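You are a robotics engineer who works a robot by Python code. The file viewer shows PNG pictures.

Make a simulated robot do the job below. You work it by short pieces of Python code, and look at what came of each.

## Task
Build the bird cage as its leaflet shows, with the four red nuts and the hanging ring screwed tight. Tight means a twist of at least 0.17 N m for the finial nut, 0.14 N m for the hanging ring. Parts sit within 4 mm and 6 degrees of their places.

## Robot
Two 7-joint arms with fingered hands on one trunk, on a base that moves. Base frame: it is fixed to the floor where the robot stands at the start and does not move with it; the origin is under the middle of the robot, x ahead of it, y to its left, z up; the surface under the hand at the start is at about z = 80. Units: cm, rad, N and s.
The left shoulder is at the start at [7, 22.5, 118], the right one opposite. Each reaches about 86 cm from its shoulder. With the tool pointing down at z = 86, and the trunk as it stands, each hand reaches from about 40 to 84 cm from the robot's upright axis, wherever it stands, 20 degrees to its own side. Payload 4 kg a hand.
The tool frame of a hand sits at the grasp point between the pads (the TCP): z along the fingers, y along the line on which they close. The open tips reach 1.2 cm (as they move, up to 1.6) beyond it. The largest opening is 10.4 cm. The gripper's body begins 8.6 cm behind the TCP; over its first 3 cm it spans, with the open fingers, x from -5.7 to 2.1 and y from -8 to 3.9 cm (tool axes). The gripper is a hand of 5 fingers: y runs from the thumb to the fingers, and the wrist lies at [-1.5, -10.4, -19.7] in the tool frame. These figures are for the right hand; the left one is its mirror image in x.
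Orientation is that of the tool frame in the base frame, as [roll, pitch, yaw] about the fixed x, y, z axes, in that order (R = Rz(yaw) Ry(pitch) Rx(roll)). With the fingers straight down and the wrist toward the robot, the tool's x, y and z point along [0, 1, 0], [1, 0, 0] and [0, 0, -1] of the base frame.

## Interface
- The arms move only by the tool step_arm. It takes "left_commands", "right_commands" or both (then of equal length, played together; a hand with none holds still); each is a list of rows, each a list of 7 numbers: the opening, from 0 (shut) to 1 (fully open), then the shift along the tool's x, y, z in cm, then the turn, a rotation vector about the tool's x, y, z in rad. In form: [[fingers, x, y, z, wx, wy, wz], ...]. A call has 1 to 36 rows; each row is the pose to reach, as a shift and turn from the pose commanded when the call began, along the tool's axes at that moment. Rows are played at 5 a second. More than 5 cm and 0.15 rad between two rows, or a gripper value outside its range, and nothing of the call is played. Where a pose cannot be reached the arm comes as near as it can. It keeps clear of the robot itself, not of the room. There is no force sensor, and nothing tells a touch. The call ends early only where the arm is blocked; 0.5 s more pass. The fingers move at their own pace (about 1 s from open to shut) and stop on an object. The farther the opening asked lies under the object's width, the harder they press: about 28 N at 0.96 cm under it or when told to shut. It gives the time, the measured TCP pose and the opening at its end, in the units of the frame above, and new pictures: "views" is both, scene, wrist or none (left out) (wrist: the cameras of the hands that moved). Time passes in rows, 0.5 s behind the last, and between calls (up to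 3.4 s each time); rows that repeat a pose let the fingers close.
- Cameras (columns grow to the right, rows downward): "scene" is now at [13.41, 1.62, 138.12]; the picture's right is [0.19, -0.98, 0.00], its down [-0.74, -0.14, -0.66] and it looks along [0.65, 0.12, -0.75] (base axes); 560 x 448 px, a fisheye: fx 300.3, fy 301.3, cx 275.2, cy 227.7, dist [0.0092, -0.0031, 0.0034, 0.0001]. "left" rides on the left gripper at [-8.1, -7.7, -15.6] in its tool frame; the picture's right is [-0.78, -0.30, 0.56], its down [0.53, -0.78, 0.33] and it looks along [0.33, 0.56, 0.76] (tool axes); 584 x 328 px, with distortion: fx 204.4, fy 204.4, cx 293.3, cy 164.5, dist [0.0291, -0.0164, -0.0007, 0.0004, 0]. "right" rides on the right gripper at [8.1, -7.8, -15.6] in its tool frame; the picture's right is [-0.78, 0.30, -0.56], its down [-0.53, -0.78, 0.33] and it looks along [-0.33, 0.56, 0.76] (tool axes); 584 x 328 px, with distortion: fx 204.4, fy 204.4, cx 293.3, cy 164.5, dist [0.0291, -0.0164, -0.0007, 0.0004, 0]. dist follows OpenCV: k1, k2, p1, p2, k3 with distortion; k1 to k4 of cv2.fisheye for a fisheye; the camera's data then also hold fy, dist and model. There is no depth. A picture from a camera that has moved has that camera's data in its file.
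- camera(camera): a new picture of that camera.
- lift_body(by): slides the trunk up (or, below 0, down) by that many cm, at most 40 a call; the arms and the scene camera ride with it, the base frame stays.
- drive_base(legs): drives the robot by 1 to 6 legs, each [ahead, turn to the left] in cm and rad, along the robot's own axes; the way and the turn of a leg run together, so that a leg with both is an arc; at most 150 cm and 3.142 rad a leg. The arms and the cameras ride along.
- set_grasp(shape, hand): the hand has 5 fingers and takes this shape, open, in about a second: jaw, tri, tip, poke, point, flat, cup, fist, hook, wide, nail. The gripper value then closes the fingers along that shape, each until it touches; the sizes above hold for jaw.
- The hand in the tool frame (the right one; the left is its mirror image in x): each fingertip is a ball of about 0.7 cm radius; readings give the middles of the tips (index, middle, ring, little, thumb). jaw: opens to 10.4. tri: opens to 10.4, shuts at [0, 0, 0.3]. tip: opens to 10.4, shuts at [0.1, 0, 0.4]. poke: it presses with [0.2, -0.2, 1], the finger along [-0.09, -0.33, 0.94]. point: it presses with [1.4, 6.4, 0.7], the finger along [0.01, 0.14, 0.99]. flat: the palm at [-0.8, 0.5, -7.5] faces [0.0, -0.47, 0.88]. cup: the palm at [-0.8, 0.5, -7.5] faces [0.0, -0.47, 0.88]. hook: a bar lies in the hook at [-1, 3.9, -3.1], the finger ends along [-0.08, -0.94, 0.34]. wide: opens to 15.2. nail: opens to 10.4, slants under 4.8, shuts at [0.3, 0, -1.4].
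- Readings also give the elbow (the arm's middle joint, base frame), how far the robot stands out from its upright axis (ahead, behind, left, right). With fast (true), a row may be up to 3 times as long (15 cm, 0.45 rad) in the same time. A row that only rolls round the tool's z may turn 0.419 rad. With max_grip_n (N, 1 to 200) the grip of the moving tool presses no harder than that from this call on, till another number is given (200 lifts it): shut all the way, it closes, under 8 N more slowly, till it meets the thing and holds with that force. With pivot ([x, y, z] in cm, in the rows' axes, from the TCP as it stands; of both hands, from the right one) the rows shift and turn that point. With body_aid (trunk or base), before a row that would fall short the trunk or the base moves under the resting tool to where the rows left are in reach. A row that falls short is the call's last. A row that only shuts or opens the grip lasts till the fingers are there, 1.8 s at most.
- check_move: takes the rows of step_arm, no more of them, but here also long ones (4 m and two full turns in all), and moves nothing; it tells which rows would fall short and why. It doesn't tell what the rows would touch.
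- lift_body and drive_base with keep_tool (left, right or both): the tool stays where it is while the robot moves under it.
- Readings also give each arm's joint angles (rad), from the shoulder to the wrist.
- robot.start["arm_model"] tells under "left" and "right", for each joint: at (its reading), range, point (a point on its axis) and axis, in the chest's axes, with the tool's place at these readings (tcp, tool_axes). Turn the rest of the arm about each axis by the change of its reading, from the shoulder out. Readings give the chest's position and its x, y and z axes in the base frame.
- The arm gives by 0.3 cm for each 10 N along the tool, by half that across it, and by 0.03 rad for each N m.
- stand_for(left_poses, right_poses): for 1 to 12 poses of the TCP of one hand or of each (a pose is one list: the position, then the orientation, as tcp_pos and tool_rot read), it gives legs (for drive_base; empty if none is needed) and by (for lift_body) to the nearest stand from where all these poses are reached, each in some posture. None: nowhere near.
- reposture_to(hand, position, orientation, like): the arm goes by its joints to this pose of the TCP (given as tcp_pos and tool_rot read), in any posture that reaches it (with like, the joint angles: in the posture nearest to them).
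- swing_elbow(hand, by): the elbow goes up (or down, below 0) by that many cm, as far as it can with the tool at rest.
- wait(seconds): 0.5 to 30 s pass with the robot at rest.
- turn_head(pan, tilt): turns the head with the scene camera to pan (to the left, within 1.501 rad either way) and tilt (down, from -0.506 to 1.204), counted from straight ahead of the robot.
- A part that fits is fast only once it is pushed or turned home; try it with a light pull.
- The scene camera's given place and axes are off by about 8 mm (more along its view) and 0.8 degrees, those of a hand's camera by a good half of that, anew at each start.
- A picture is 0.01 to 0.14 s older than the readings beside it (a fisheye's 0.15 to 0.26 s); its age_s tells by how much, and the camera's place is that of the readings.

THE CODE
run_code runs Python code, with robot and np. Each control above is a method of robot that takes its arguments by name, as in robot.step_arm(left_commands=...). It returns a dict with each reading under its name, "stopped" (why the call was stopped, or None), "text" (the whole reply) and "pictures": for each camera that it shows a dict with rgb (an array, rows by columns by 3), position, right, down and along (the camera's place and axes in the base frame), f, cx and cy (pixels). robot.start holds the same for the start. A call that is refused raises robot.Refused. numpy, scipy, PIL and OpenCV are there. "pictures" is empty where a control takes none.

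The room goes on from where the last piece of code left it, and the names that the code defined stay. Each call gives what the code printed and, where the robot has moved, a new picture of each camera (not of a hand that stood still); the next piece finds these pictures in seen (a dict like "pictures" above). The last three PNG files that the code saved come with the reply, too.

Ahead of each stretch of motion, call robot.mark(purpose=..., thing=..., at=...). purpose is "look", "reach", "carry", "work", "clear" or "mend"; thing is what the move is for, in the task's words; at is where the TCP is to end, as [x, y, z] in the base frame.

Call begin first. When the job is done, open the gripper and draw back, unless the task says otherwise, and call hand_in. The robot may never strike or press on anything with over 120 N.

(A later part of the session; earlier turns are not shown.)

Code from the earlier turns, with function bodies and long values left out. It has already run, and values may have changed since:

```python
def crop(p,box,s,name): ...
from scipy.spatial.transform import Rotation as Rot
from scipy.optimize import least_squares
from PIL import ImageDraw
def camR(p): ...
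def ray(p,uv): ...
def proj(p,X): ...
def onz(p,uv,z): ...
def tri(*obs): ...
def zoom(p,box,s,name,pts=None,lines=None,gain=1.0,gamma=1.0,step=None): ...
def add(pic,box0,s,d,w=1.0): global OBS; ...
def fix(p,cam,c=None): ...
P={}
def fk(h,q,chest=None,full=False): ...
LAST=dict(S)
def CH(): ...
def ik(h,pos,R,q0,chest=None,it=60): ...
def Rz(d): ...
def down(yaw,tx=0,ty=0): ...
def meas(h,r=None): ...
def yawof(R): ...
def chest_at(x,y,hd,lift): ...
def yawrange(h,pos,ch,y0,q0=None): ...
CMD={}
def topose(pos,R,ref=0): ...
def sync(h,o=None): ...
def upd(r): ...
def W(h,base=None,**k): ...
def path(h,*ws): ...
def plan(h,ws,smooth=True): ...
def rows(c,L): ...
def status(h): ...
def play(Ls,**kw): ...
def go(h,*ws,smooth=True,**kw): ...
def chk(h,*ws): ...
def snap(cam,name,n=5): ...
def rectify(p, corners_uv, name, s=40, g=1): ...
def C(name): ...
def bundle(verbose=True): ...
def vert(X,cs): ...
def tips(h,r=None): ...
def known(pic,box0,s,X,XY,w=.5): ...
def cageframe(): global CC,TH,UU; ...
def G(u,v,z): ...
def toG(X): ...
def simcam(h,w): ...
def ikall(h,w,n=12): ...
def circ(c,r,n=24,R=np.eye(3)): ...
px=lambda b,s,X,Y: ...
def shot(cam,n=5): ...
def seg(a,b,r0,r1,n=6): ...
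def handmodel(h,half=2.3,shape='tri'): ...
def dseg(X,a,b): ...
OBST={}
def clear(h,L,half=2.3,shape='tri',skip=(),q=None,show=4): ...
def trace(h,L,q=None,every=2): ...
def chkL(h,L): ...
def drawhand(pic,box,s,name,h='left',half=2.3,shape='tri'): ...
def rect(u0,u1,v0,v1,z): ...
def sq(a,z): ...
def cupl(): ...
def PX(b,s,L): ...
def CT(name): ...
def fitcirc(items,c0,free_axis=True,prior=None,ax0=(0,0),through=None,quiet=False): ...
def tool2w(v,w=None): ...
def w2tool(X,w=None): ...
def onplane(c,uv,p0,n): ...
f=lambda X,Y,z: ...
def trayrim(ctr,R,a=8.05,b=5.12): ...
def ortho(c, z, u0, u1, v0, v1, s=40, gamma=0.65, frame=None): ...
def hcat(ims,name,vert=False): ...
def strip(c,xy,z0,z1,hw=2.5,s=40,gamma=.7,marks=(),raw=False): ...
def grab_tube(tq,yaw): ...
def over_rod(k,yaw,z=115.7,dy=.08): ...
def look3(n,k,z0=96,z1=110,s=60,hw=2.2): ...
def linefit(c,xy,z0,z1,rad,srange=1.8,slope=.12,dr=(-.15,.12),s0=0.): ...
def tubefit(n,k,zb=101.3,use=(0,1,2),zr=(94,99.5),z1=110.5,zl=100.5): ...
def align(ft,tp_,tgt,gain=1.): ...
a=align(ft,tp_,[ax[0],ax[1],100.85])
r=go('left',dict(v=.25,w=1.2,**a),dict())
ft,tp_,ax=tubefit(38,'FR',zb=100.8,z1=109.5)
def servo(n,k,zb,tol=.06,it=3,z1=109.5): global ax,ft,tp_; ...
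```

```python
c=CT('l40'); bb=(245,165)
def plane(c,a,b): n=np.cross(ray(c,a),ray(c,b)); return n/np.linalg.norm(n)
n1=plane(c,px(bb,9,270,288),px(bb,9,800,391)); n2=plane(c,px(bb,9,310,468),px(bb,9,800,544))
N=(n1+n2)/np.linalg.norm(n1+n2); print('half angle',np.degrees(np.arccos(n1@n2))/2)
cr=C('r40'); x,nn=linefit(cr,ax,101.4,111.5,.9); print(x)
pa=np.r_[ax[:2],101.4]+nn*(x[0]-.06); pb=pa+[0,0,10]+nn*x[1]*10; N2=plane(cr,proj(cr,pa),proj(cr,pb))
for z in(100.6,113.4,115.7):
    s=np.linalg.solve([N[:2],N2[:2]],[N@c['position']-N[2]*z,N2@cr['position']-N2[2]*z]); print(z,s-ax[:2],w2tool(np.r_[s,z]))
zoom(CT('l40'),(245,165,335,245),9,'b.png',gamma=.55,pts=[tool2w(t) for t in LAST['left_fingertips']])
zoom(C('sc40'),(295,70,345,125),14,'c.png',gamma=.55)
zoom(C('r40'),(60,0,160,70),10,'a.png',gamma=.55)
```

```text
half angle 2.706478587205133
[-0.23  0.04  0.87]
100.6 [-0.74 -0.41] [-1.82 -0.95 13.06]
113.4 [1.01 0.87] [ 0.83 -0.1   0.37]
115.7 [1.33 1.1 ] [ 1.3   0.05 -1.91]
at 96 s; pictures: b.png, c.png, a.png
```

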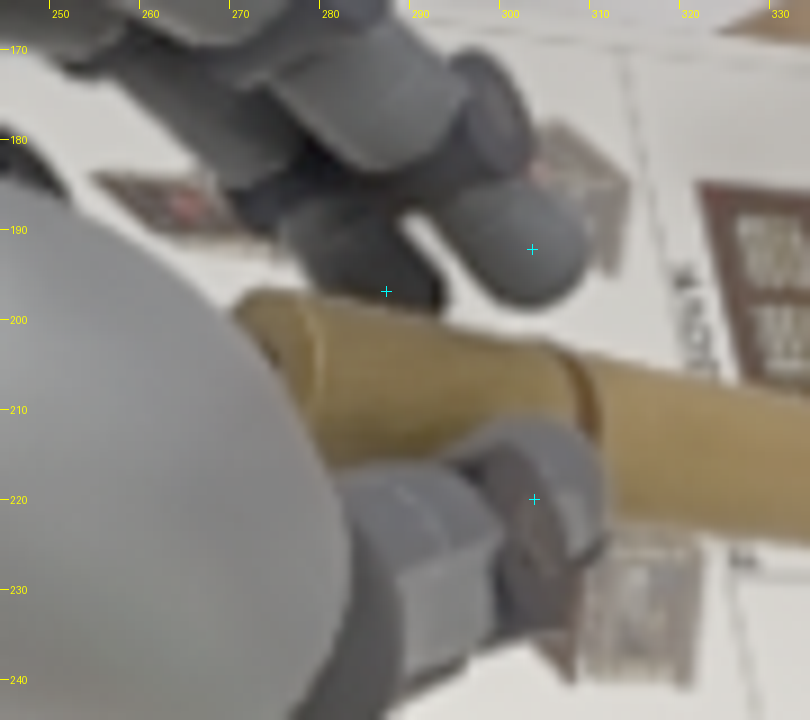

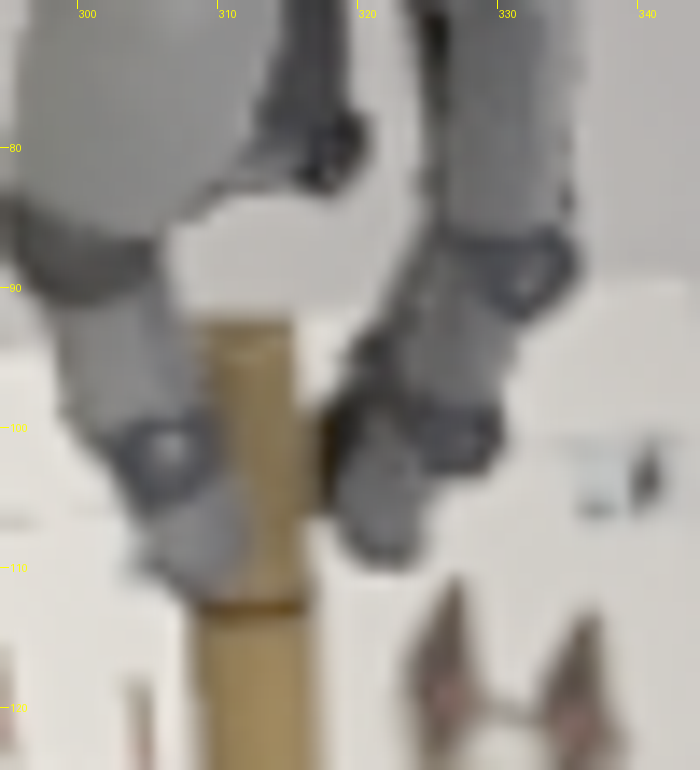

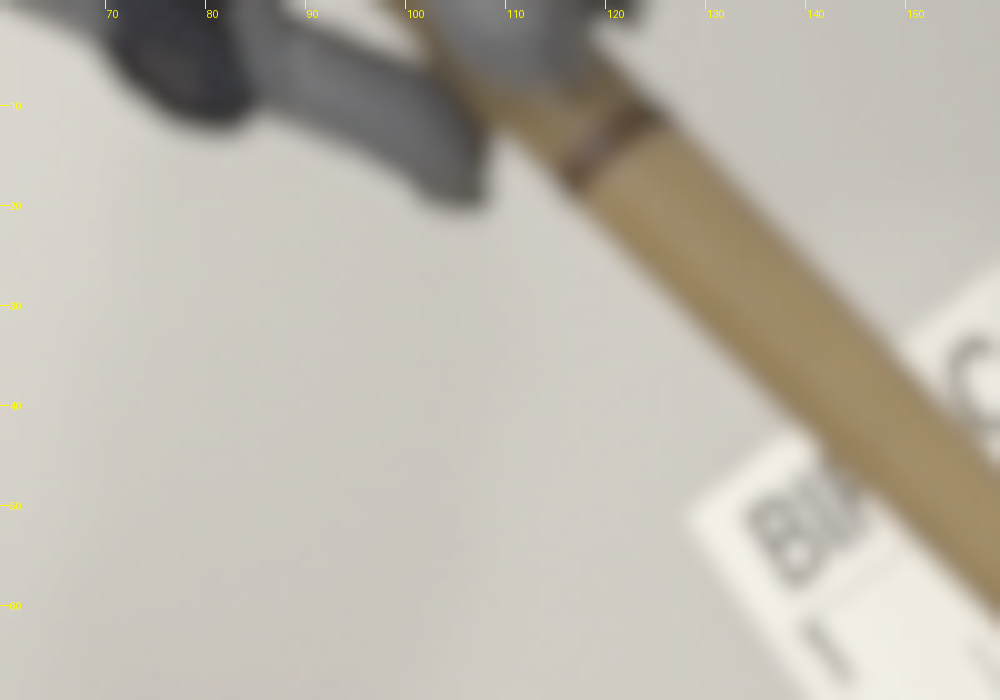

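```python
YR=-22; RR=down(YR,0,90); tgt=np.r_[ax[:2]+[-.7,-.4],105.8]
wr=[dict(p=(67,-36,103),yaw=-22,tx=8,ty=78,o=.6,v=4.5),dict(p=tgt-RR[:,2]*4.5,tx=0,ty=90,o=.45,v=4.5)]
Lr=plan('right',wr); clear('right',Lr,half=3,shape='jaw',skip=['cup']); chkL('right',Lr); print(len(Lr))
sv=CMD['right'].copy(); CMD['right']=Lr[-1]
q=clear('right',Lr,half=3,shape='jaw',skip=['cup'])
clear('right',plan('right',[dict(p=tgt),dict(z=90.5)]),half=1.6,shape='jaw',skip=['cup','rodFR'],q=q)
CMD['right']=sv
```

```text
ik err 0.0 margin 0.17 q [ 0.75  0.47 -0.73  1.53 -1.66  0.34 -2.21] elbow [ 28.08 -45.06  97.44] [('rodFR', 4.9, 8, (-3.0, 3.0, 0.0)), ('rodNR', 7.1, 8, (-2.0, -6.0, -14.0)), ('leaf0.6', 16.3, 8, (-3.0, 3.0, 0.0)), ('leaf0.4', 16.6, 8, (-3.0, 3.0, 0.0))]
every row is in reach
9
ik err 0.0 margin 0.17 q [ 0.75  0.47 -0.73  1.53 -1.66  0.34 -2.21] elbow [ 28.08 -45.06  97.44] [('rodFR', 4.9, 8, (-3.0, 3.0, 0.0)), ('rodNR', 7.1, 8, (-2.0, -6.0, -14.0)), ('leaf0.6', 16.3, 8, (-3.0, 3.0, 0.0)), ('leaf0.4', 16.6, 8, (-3.0, 3.0, 0.0))]
ik err 0.36 margin 0.01 q [ 0.48  0.03 -0.31  1.14 -1.45  0.58 -2.99] elbow [ 27.81 -30.82  90.05] [('rodNR', 3.5, 7, (-2.0, -8.0, -16.0)), ('leaf0.1', 7.0, 7, (-3.0, 2.0, 0.0)), ('leaf0.0', 7.7, 7, (-5.0, 3.0, -4.0)), ('leaf0.3', 8.3, 7, (-3.0, 2.0, 0.0))]
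at 96 s; pictures: scene
```

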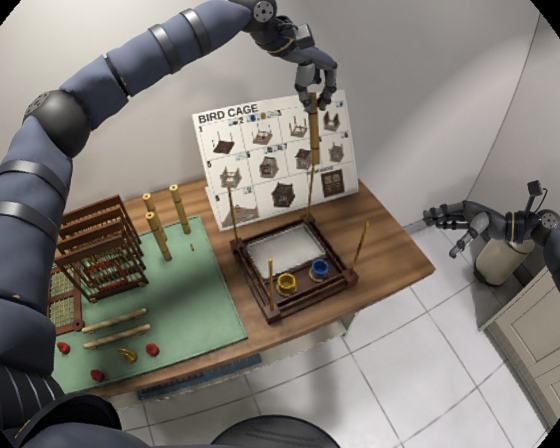

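```python
robot.mark(purpose='mend',thing='bamboo tube 1',at=list(tgt))
Ll=plan('left',[dict(o=.095,d=(-.1,-.08,0)),dict(d=(-1.4,-1.0,.1),v=.3)],smooth=False)
r=play({'left':Ll,'right':Lr},max_grip_n=7); print(r['left_fingertips'])
look3(41,'FR'); ft,tp_,ax=tubefit(41,'FR',zb=100.6,z1=109.5)
zoom(C('r41'),(180,40,400,260),5,'b.png',gamma=.7)
```

```text
left t 98.5 cmd [ 75.36 -18.13 113.85 -65.08  -5.74   2.31   0.1 ] | err [-0.09  0.01  0.04] rot [0.05 0.24 0.12] open 0.87 q [ 1.78  0.44 -1.46  1.29  1.64 -1.07  0.04] elb [57.15, 20.55, 125.08]
right t 98.5 cmd [ 74.2  -22.08 105.8  -22.     0.    90.     0.45] | err [0.03 0.01 0.21] rot [ 0.21 -0.26 -0.01] open 4.51 q [ 0.9   0.59 -0.98  1.54 -1.49  0.16 -2.2 ] elb [28.74, -47.96, 101.52]
[[-0.93, 0.77, 0.39], [0.89, 1.28, 0.41], [2.42, -0.69, -5.67], [3.68, -0.81, -6.27], [-0.02, -1.45, 0.26]]
left tube [ 1.59 -0.1   1.01] rod [ 0.1  -0.    0.26] n [-0.3  -0.95  0.  ]
right tube [-0.22 -0.    0.94] rod [-0.33 -0.    0.35] n [ 0.74 -0.68  0.  ]
scene tube [ 1.32 -0.11  0.91] rod [0.02 0.   0.22] n [-0.26 -0.97  0.  ]
z 100.6 offset from rod [-0.99 -1.24] res [-0.06  0.    0.06]
z 113.4978397819164 offset from rod [ 0.05 -0.11] res [-0.09  0.    0.09]
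top in tool [1.36 0.03 0.41] foot in tool [-0.58 -0.67 13.23]
at 98 s; pictures: scene, right, left, a.png, b.png
```

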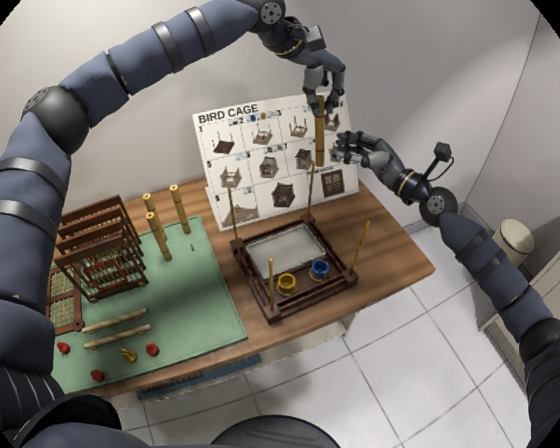

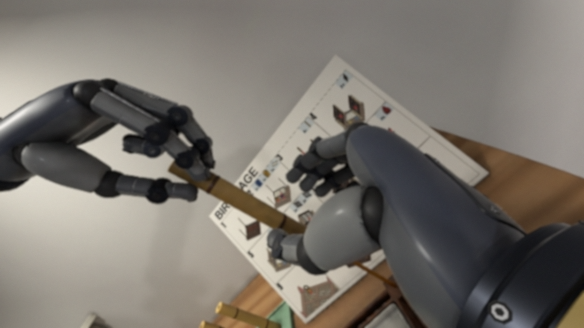

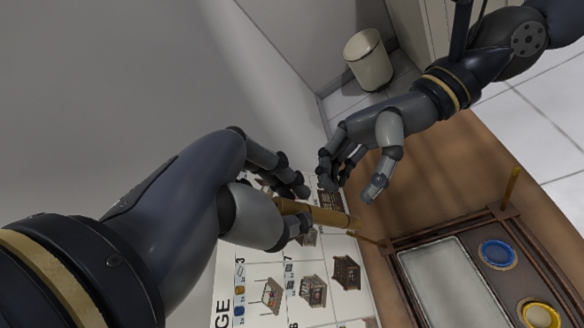

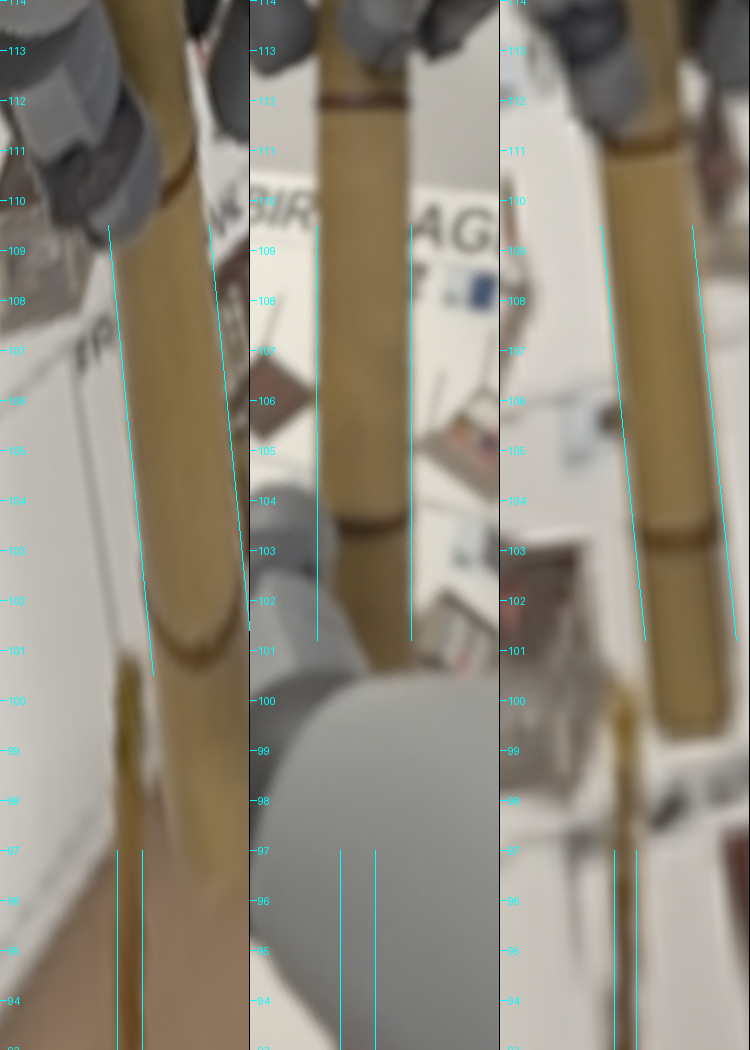

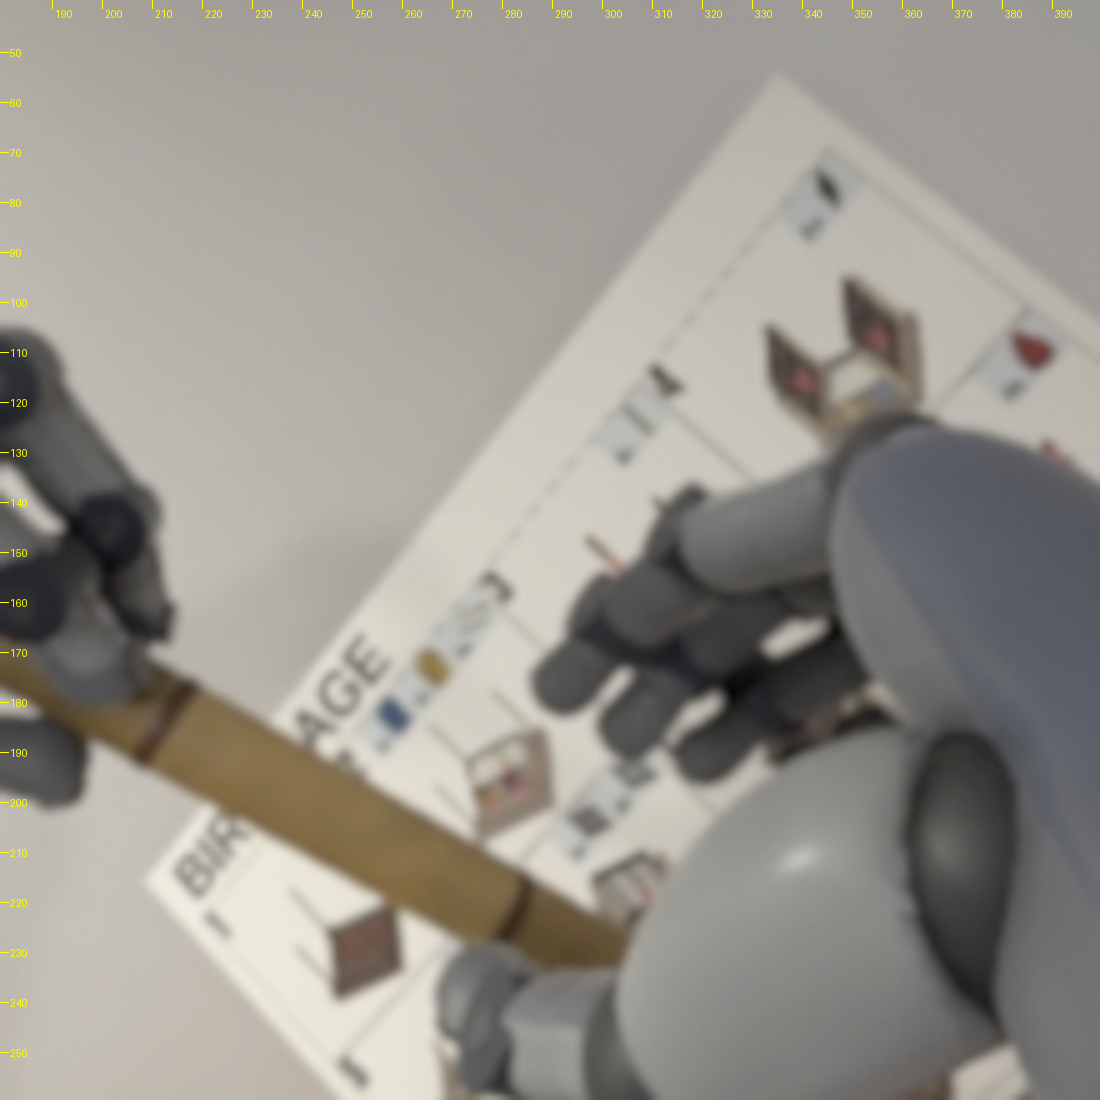

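```python
def tubeline(n,xy,z0s,z1s,offs,use=(0,1,2),show=True,rad=.9,slope=.16,zs=(100.6,113)):
    cams=[CT('l%d'%n),C('r%d'%n),C('sc%d'%n)]; A=[]; ims=[]
    for i,c in enumerate(cams):
        if i not in use: continue
        z0,z1=z0s[i],z1s[i]; x,nn=linefit(c,xy,z0,z1,rad,slope=slope); print(i,x,nn)
        pa=np.r_[xy[:2],z0]+nn*(x[0]-offs[i]); pb=np.r_[xy[:2],z1]+nn*(x[0]-offs[i]+x[1]*(z1-z0))
        N=np.cross(pa-c['position'],pb-c['position']); N/=np.linalg.norm(N); A.append((N,N@pa))
        im=strip(c,xy,93,114,hw=3,s=50); d=ImageDraw.Draw(im)
        for sg in(-1,1): d.line([(3+x[0]+sg*x[2])*50,(114-z0)*50,(3+x[0]+sg*x[2]+x[1]*(z1-z0))*50,(114-z1)*50],fill='cyan')
        ims.append(im)
    hcat(ims,'a.png'); out=[]
    for z in zs:
        M=np.array([a[0][:2] for a in A]); b=np.array([a[1]-a[0][2]*z for a in A]); s=np.linalg.lstsq(M,b,rcond=None)[0]; out.append(np.r_[s,z]); print('z',z,s-xy[:2],'res',M@s-b)
    return out
ft,tp_=tubeline(41,ax,(100.5,104.5,101.2),(108.5,111.5,109.5),(.08,0,0))
a=(tp_-ft)/np.linalg.norm(tp_-ft); Q=Rot.from_rotvec(np.cross([0,0,1],a)).as_matrix(); Rg=Q@RR
pg=ft+a*5.3-Rg[:,2]*.3; print(RR[:,0],a,pg,w2tool(tp_))
# near ty=90 the yaw/tx/ty angles stay regular (tx is applied first)
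def topose2(pos,R,x0):
    x=least_squares(lambda x:Rot.from_matrix(down(*x).T@R).as_rotvec(),x0).x; return dict(p=np.array(pos),yaw=x[0],tx=x[1],ty=x[2])
g=topose2(pg,Rg,CMD['right'][3:6]); print(g)
```

```text
0 [ 1.57 -0.1   1.02] [-0.3  -0.95  0.  ]
1 [-0.22 -0.    0.94] [ 0.74 -0.68  0.  ]
2 [ 1.32 -0.11  0.91] [-0.26 -0.97  0.  ]
z 100.6 [-1.35 -1.17] res [-0.05 -0.    0.05]
z 113 [-0.39 -0.11] res [-0.11 -0.    0.11]
[0. 0. 1.] [0.08 0.09 0.99] [ 75.54 -18.5  105.9 ] [ 0.94 -0.2   0.87]
{'p': array([ 75.54, -18.5 , 105.9 ]), 'yaw': np.float64(-41.923317781150494), 'tx': np.float64(19.923317781152495), 'ty': np.float64(83.44612448748777)}
at 98 s; pictures: a.png
```

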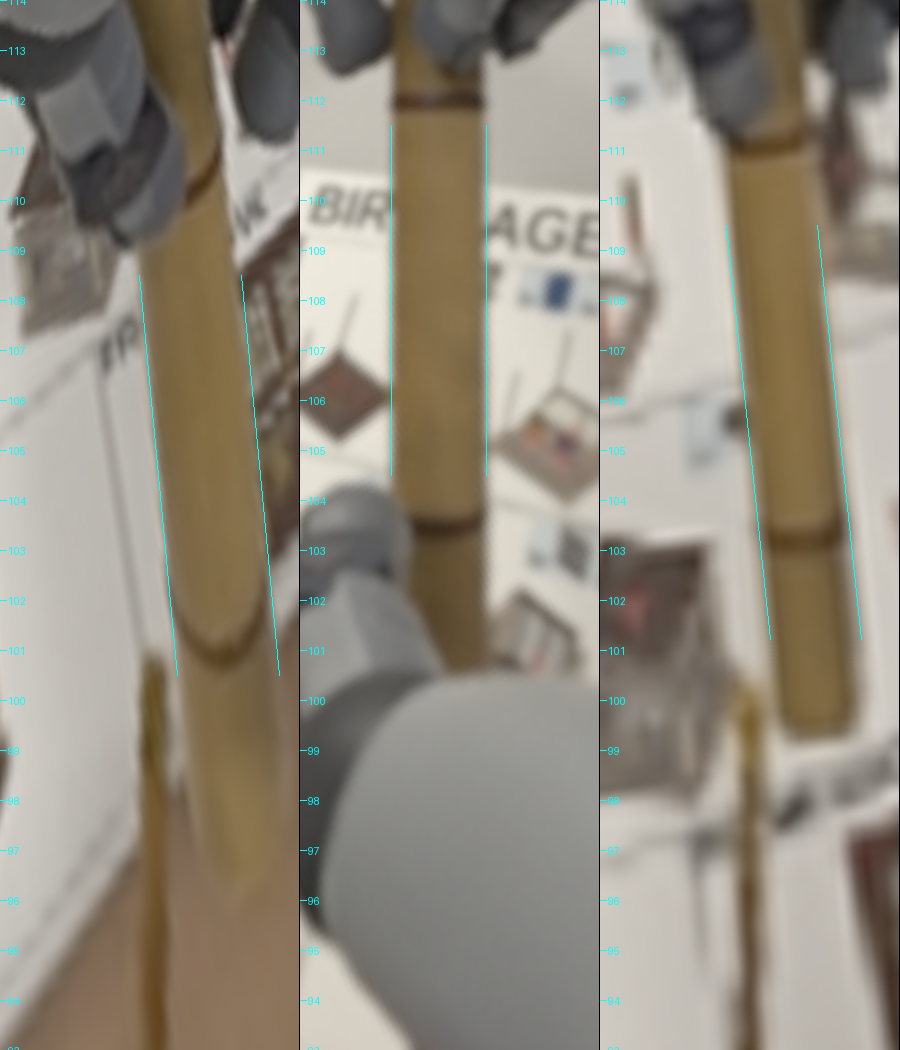

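```python
r=go('right',dict(v=1.6,w=10,o=.33,**g),smooth=False)
r=go('right',dict(o=.12),max_grip_n=10); print(r['right_fingertips'],r['left_fingertips'])
snap('left','l42');snap('right','r42');snap('scene','sc42')
zoom(C('r42'),(220,120,360,260),7,'b.png',gamma=.7)
zoom(CT('l42'),(270,150,400,260),8,'c.png',gamma=.7)
```

```text
right t 99.6 cmd [ 75.54 -18.5  105.9  -41.92  19.92  83.45   0.33] | err [-0.08 -0.05  0.23] rot [-0.03  0.    0.16] open 3.5 q [ 0.92  0.49 -0.94  1.54 -2.02  0.34 -1.74] elb [30.85, -46.06, 101.05]
right t 100.9 cmd [ 75.54 -18.5  105.9  -41.92  19.92  83.45   0.12] | err [-0.11 -0.08  0.23] rot [-0.01 -0.15  0.11] open 1.57 q [ 0.92  0.49 -0.94  1.54 -2.02  0.34 -1.74] elb [30.85, -46.06, 101.05]
[[0.67, 1.3, 0.41], [-1.11, 1.35, 0.46], [-2.77, 1.07, 0.16], [-4.29, 1.07, -1.13], [-0.06, -1.64, 0.22]] [[-0.93, 0.77, 0.39], [0.89, 1.28, 0.41], [2.42, -0.69, -5.67], [3.68, -0.81, -6.27], [-0.02, -1.45, 0.26]]
at 101 s; pictures: scene, right, b.png, c.png
```

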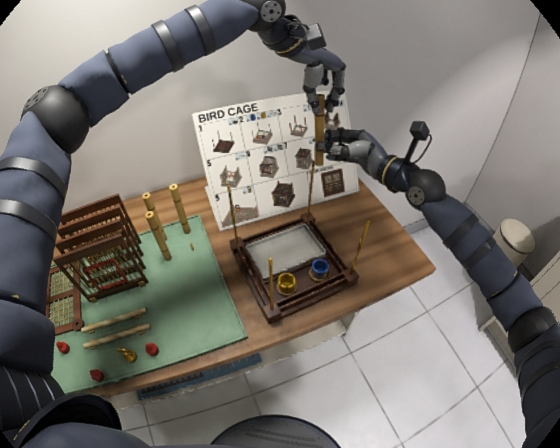

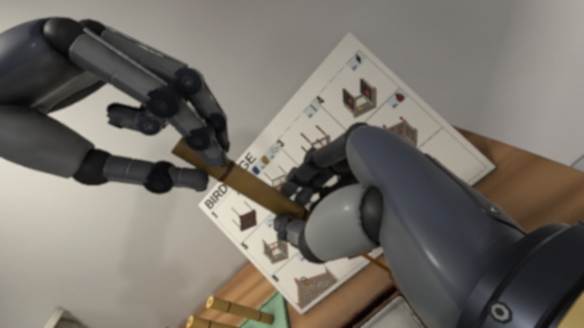

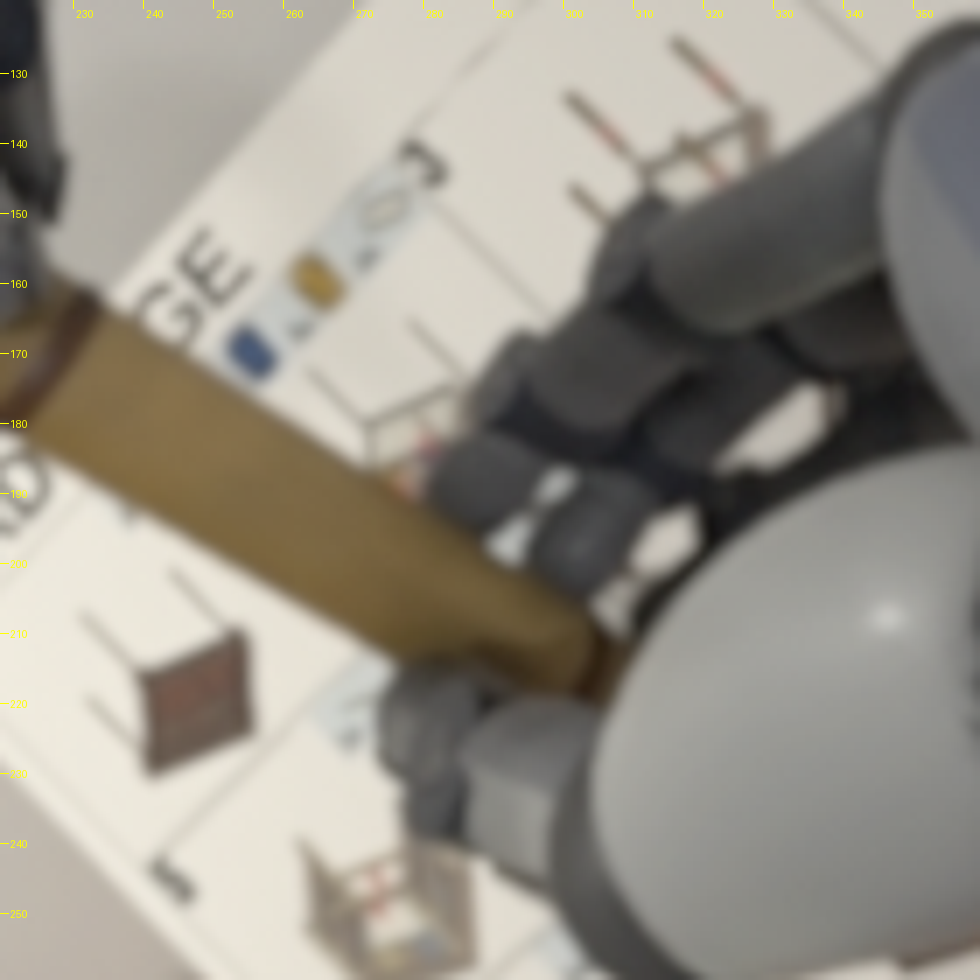

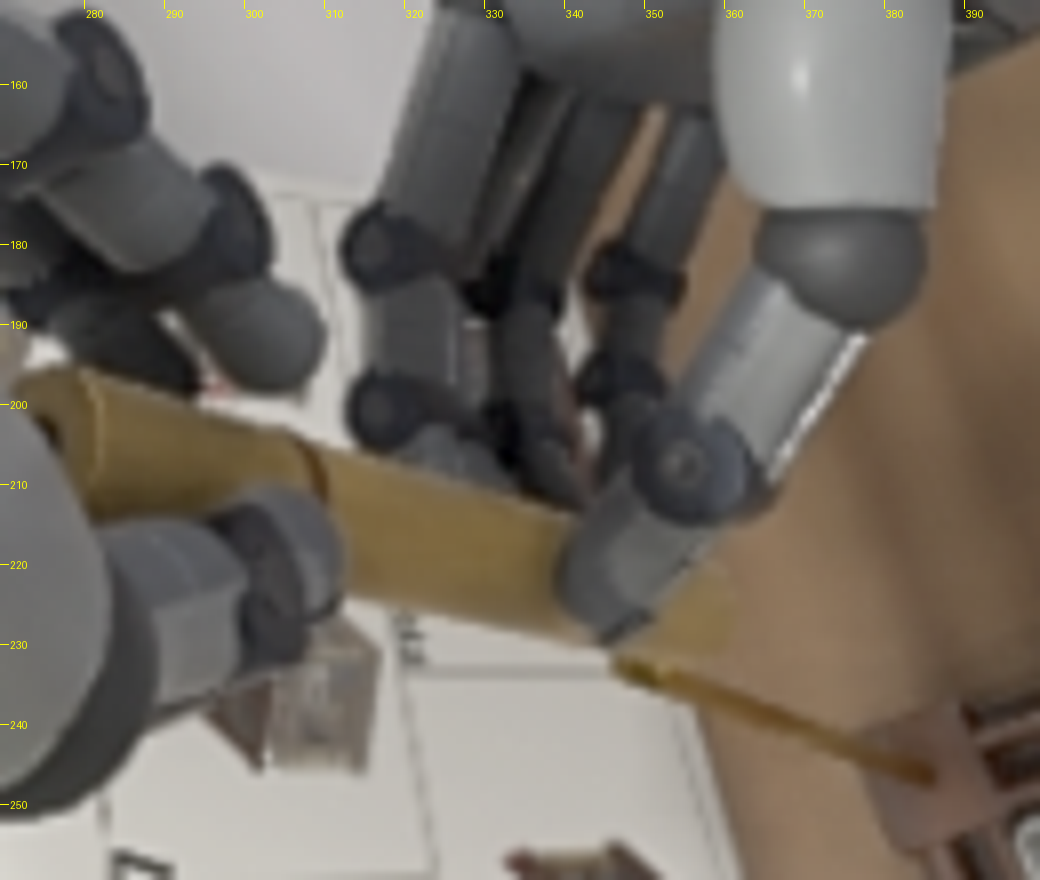

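```python
robot.mark(purpose='clear',thing='bamboo tube 1',at=[80.5,-3,106])
w=[dict(o=.36,d=(.2,.1,0)),dict(d=(.1,.05,.2)),dict(z=118.5,v=2.5),dict(p=(78,-9,117),yaw=-75,tx=0,ty=0,v=4),dict(p=(80.5,-2,107),yaw=-85,v=4)]
L=plan('left',w); clear('left',L,half=2.6); chkL('left',L)
r=go('left',*w); print(r['right_fingertips'],r['right_opening'])
snap('left','l43');snap('right','r43');snap('scene','sc43')
hcat([strip(c,ax,93,117,hw=3,s=40,marks=(-.9,0,.9)) for c in(CT('l43'),C('r43'),C('sc43'))],'a.png')
```

```text
ik err 0.0 margin 0.62 q [ 1.55  0.62 -1.21  1.05  1.82 -1.39 -0.76] elbow [ 56.99  26.2  118.21] [('leaf1.0', 9.0, 12, (5.0, 3.0, -4.0)), ('leaf0.9', 9.7, 12, (0.0, -3.0, 0.0)), ('leaf0.7', 9.8, 12, (0.0, -3.0, 0.0)), ('rodFL', 10.6, 12, (0.0, -3.0, 0.0))]
every row is in reach
left t 104.6 cmd [ 80.5   -2.   107.   -85.     0.     0.     0.36] | err [-0.05  0.13 -0.02] rot [-0.33  0.09 -0.07] open 3.85 q [ 1.61  0.65 -1.35  1.07  1.93 -1.32 -0.78] elb [56.75, 27.05, 120.17]
[[0.67, 1.3, 0.41], [-1.11, 1.35, 0.46], [-2.72, 1.31, -0.03], [-4.21, 1.6, -1.17], [-0.03, -1.36, 0.35]] 1.08
at 105 s; pictures: scene, right, left, a.png
```

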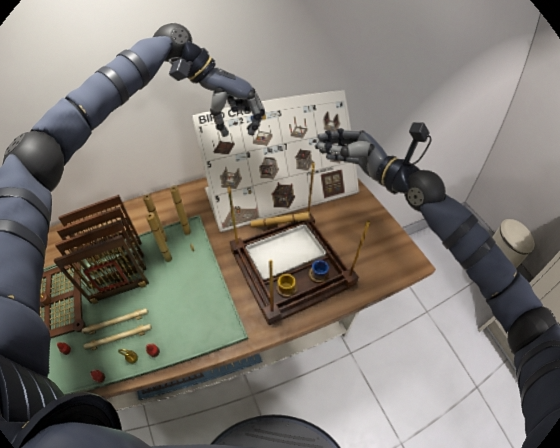

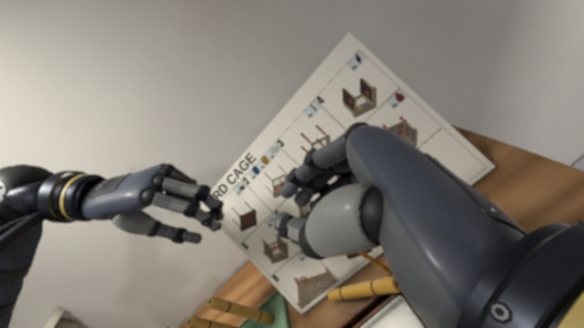

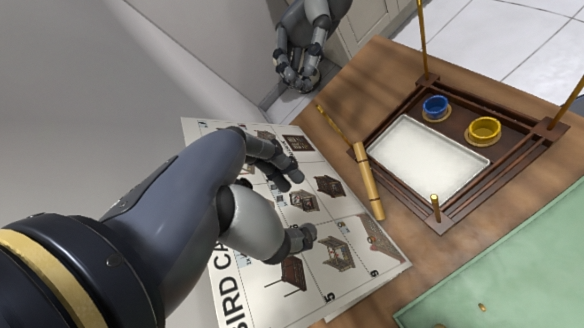

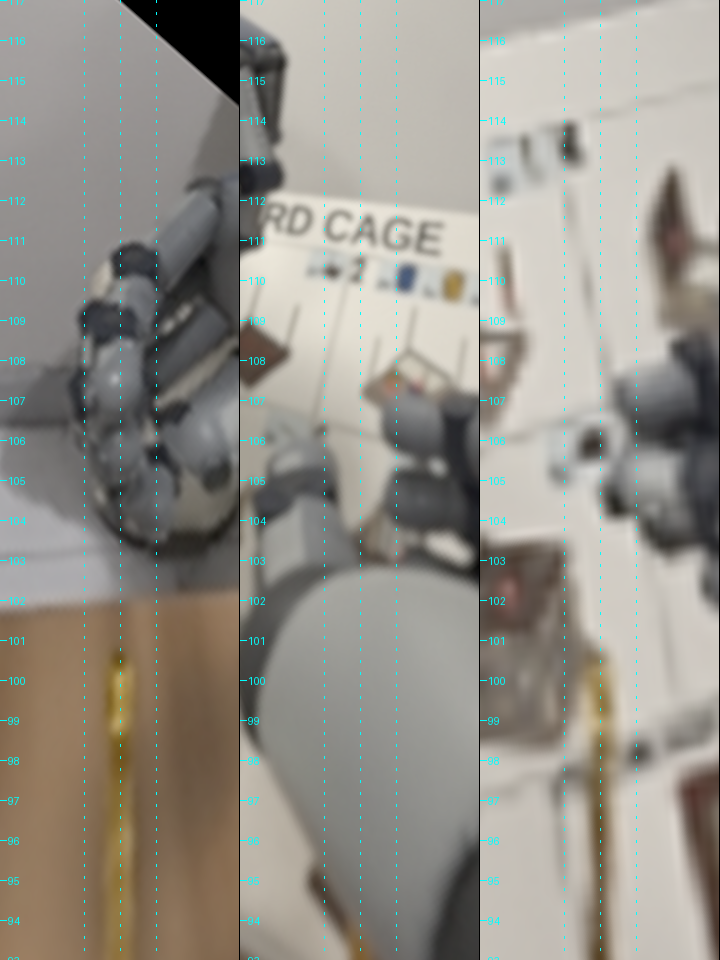

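```python
zoom(C('l43'),(330,110,460,250),8,'a.png',gamma=.7,pts=[P[k] for k in('bFR','bFL','rFL')])
zoom(C('sc43'),(225,195,345,265),10,'b.png',gamma=.7,pts=[P[k] for k in('bFR','bFL')])
hcat([ortho(C(n),81.5,5,20,-14,12,40) for n in('l43','sc43')],'c.png',True)
```

```text
at 105 s; pictures: a.png, b.png, c.png
```

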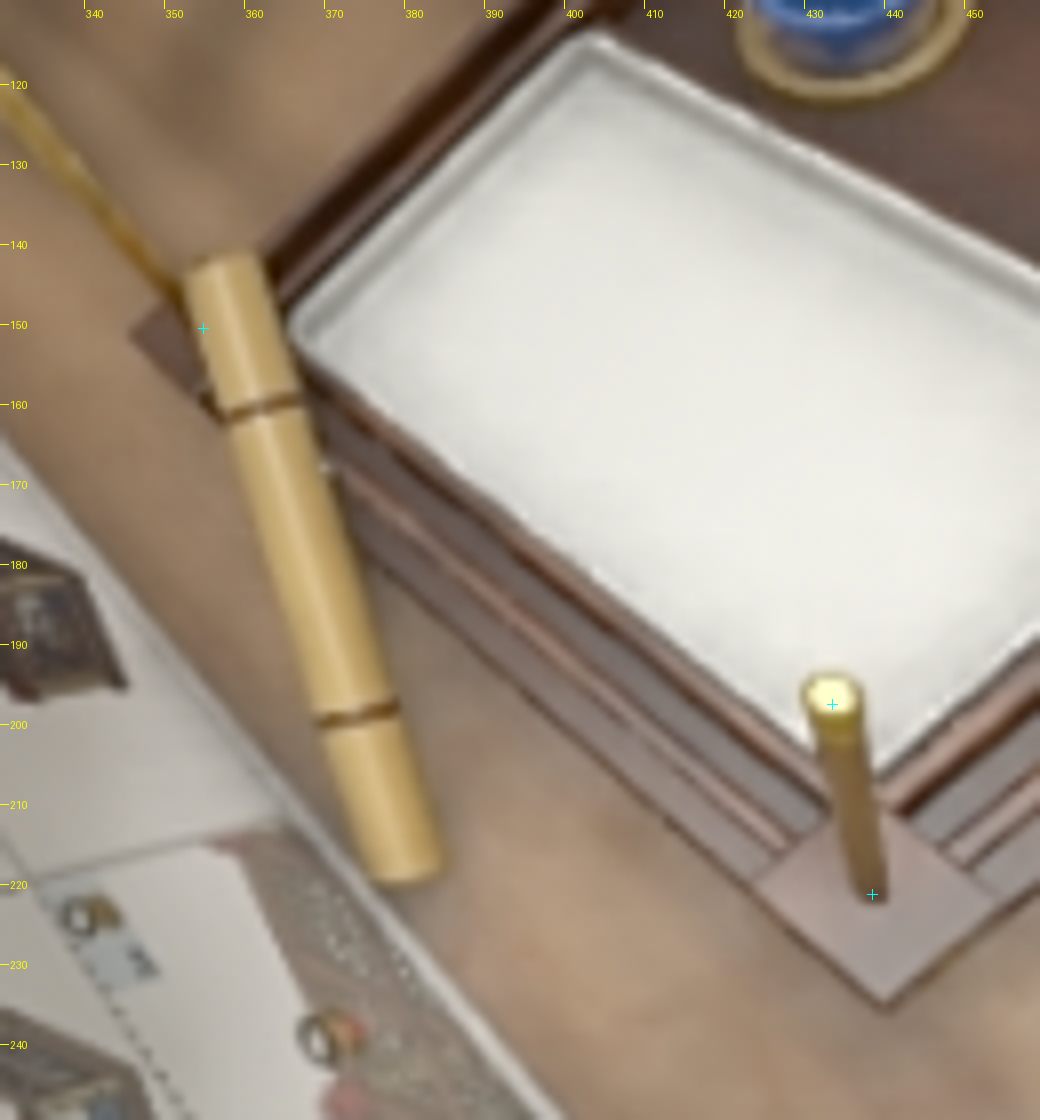

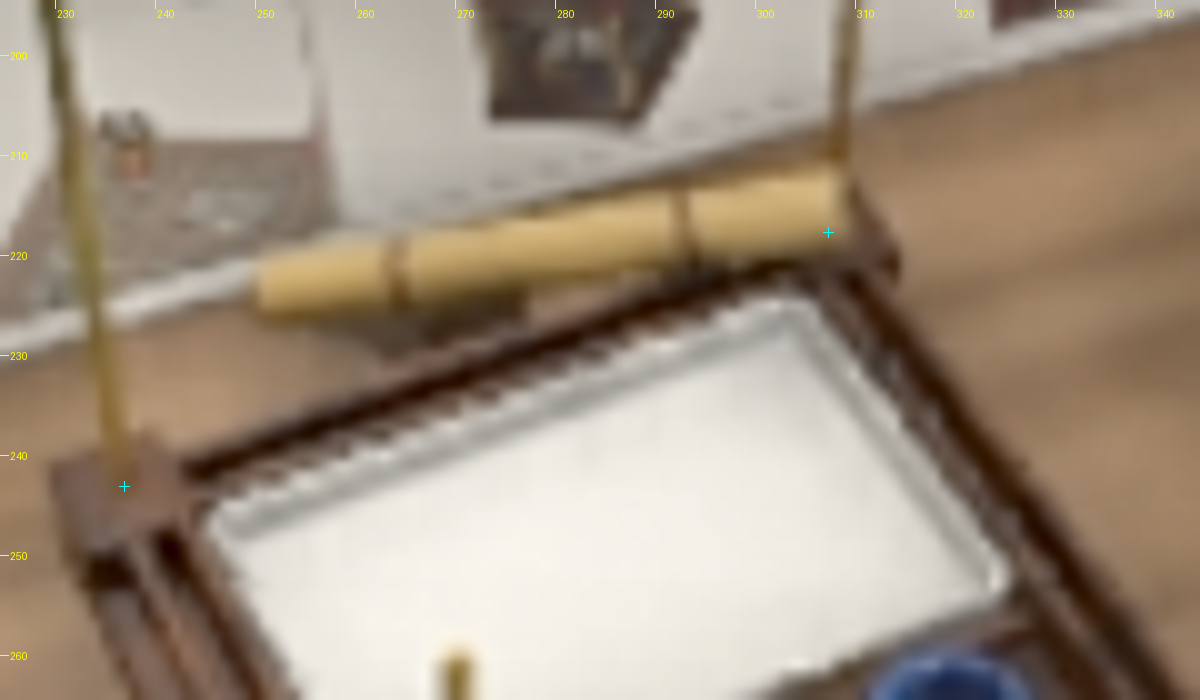

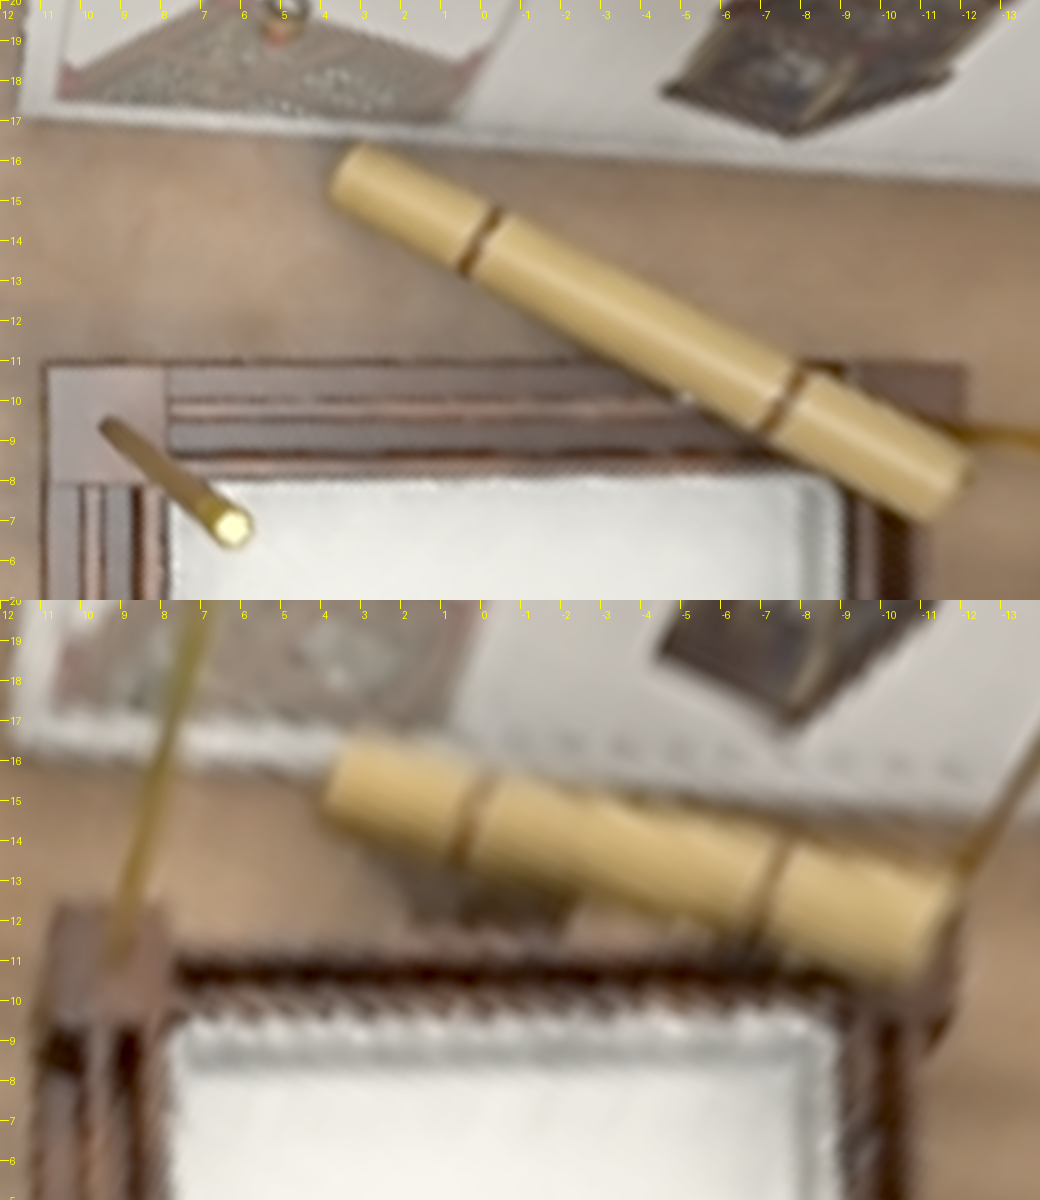

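```python
cl,cs=C('l43'),C('sc43')
E={}
for n,a,b in[('A',(222,262),(838,203)),('r1',(260,408),(686,226)),('r2',(356,715),(398,272)),('B',(410,875),(258,289))]:
    X,res=tri((cl,px((330,110),8,*a)),(cs,px((225,195),10,*b))); E[n]=X; print(n,X,toG(X),res)
dv=E['B']-E['A']; print(np.linalg.norm(dv)); dv/=np.linalg.norm(dv)
sl=np.degrees(np.arcsin(-dv[2])); yw=np.degrees(np.arctan2(dv[1],dv[0]))-90; print(sl,yw)
Rg=down(yw,0,-sl); print(Rg[:,0],dv)
pg=E['B']-dv*5.0-Rg[:,2]*.1; print(pg,toG(pg))
OBST.pop('cupL');OBST.pop('cupR')
OBST['cupL']=(G(-5.45,3.97,82),G(-5.45,3.97,83.5),1.75);OBST['cupR']=(G(-5.45,-3.97,82),G(-5.45,-3.97,83.5),1.75)
for sg in(1,-1):
    OBST['railu%d'%sg]=(G(sg*9.6,-10,82.7),G(sg*9.6,10,82.7),.5); OBST['railv%d'%sg]=(G(-10,sg*9.6,82.7),G(10,sg*9.6,82.7),.5)
for k in[k for k in OBST if k.startswith('leaf')]: OBST.pop(k)
for t in np.linspace(0,1,30): OBST['leaf_%.2f'%t]=(G(17.1,11,81.1)+(G(32,10.5,106.7)-G(17.1,11,81.1))*t,G(14.6,-30.2,81.1)+(G(32,10.5,106.7)-G(17.1,11,81.1))*t,.2)
w=[dict(p=(78,-7,105),yaw=-50,o=.3),dict(p=pg-Rg[:,2]*16,yaw=yw,ty=-sl,o=.28),dict(p=pg-Rg[:,2]*3.2,v=3)]
L=plan('left',w+[dict(p=pg)]); q=clear('left',L,half=2.1,show=6); chkL('left',L)
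sv=CMD['left'].copy(); CMD['left']=L[-1]
for psi in(-20,0,15):
    w2=[dict(p=pg-Rg[:,2]*16),dict(p=(74,-9,107),ty=-40,yaw=yw),dict(p=np.r_[ax[:2],108],yaw=TH+psi,ty=-90),dict(z=90.3)]
    print(psi,end=' ');clear('left',plan('left',w2),half=1.6,q=q,skip=['rodFR','leaf'],show=6)
CMD['left']=sv
```

```text
A [ 75.14 -17.35  85.97] [ 8.19 -8.87 85.97] [array([0.3, 0.3]), array([ 0.3, -0.2])]
r1 [ 76.01 -13.85  84.7 ] [10.19 -5.86 84.7 ] [array([0.6, 0.5]), array([ 0.5, -0.4])]
r2 [77.5  -6.76 82.24] [13.96  0.32 82.24] [array([0.5, 0.5]), array([ 0.4, -0.2])]
B [78.11 -3.16 81.36] [15.73  3.51 81.36] [array([0.5, 0.5]), array([ 0.4, -0.2])]
15.214019593018529
17.63727160969417 -11.8324653635336
[ 0.2   0.93 -0.3 ] [ 0.2   0.93 -0.3 ]
[77.14 -7.8  82.97] [13.27 -0.53 82.97]
ik err 0.0 margin 0.7 q [ 1.12  0.68 -1.43  1.51  0.75 -0.84  1.26] elbow [ 54.07  28.54 106.99] [('rodFL', -3.2, 17, (2.0, -8.0, -16.0)), ('leaf', -0.6, 18, (5.0, 3.0, -4.0)), ('railu1', 0.5, 18, (0.0, -3.0, -1.0)), ('w1', 4.4, 18, 'arm'), ('railv1', 6.4, 18, (0.0, -4.0, -5.0)), ('tubeNL', 6.5, 18, 'arm')]
every row is in reach
-20 ik err 0.0 margin 0.72 q [ 0.61  0.49 -0.94  1.32  0.66  0.15  1.68] elbow [46.7  25.63 94.86] [('rodFL', -3.2, 0, (2.0, -8.0, -16.0)), ('railu1', 1.3, 0, (0.0, -2.0, 0.0)), ('railv1', 2.1, 20, (2.0, -9.0, -18.0)), ('w1', 4.3, 14, 'arm'), ('railv-1', 4.5, 20, (5.0, 3.0, -4.0)), ('tubeNL', 6.8, 0, 'arm')]
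0 ik err 0.0 margin 0.47 q [ 0.25  0.07 -0.35  1.47 -0.33 -0.13  2.04] elbow [35.2  16.03 87.12] [('rodFL', -3.2, 0, (2.0, -8.0, -16.0)), ('railu1', 1.3, 0, (0.0, -2.0, 0.0)), ('railv1', 1.9, 21, (2.0, -10.0, -20.0)), ('rodNL', 3.6, 21, 'arm'), ('cupL', 3.7, 21, (2.0, -9.0, -18.0)), ('railv-1', 4.6, 21, (5.0, 3.0, -4.0))]
15 ik err 0.0 margin 0.24 q [ 0.18 -0.16 -0.26  1.48 -1.23 -0.28  2.68] elbow [30.89  9.86 86.95] [('rodFL', -3.2, 0, (2.0, -8.0, -16.0)), ('rodNL', -2.2, 23, 'arm'), ('cupL', 0.4, 23, (2.0, -9.0, -18.0)), ('railu1', 1.3, 0, (0.0, -2.0, 0.0)), ('railv1', 1.8, 23, 'arm'), ('railu-1', 1.9, 23, 'arm')]
at 105 s; pictures: scene
```

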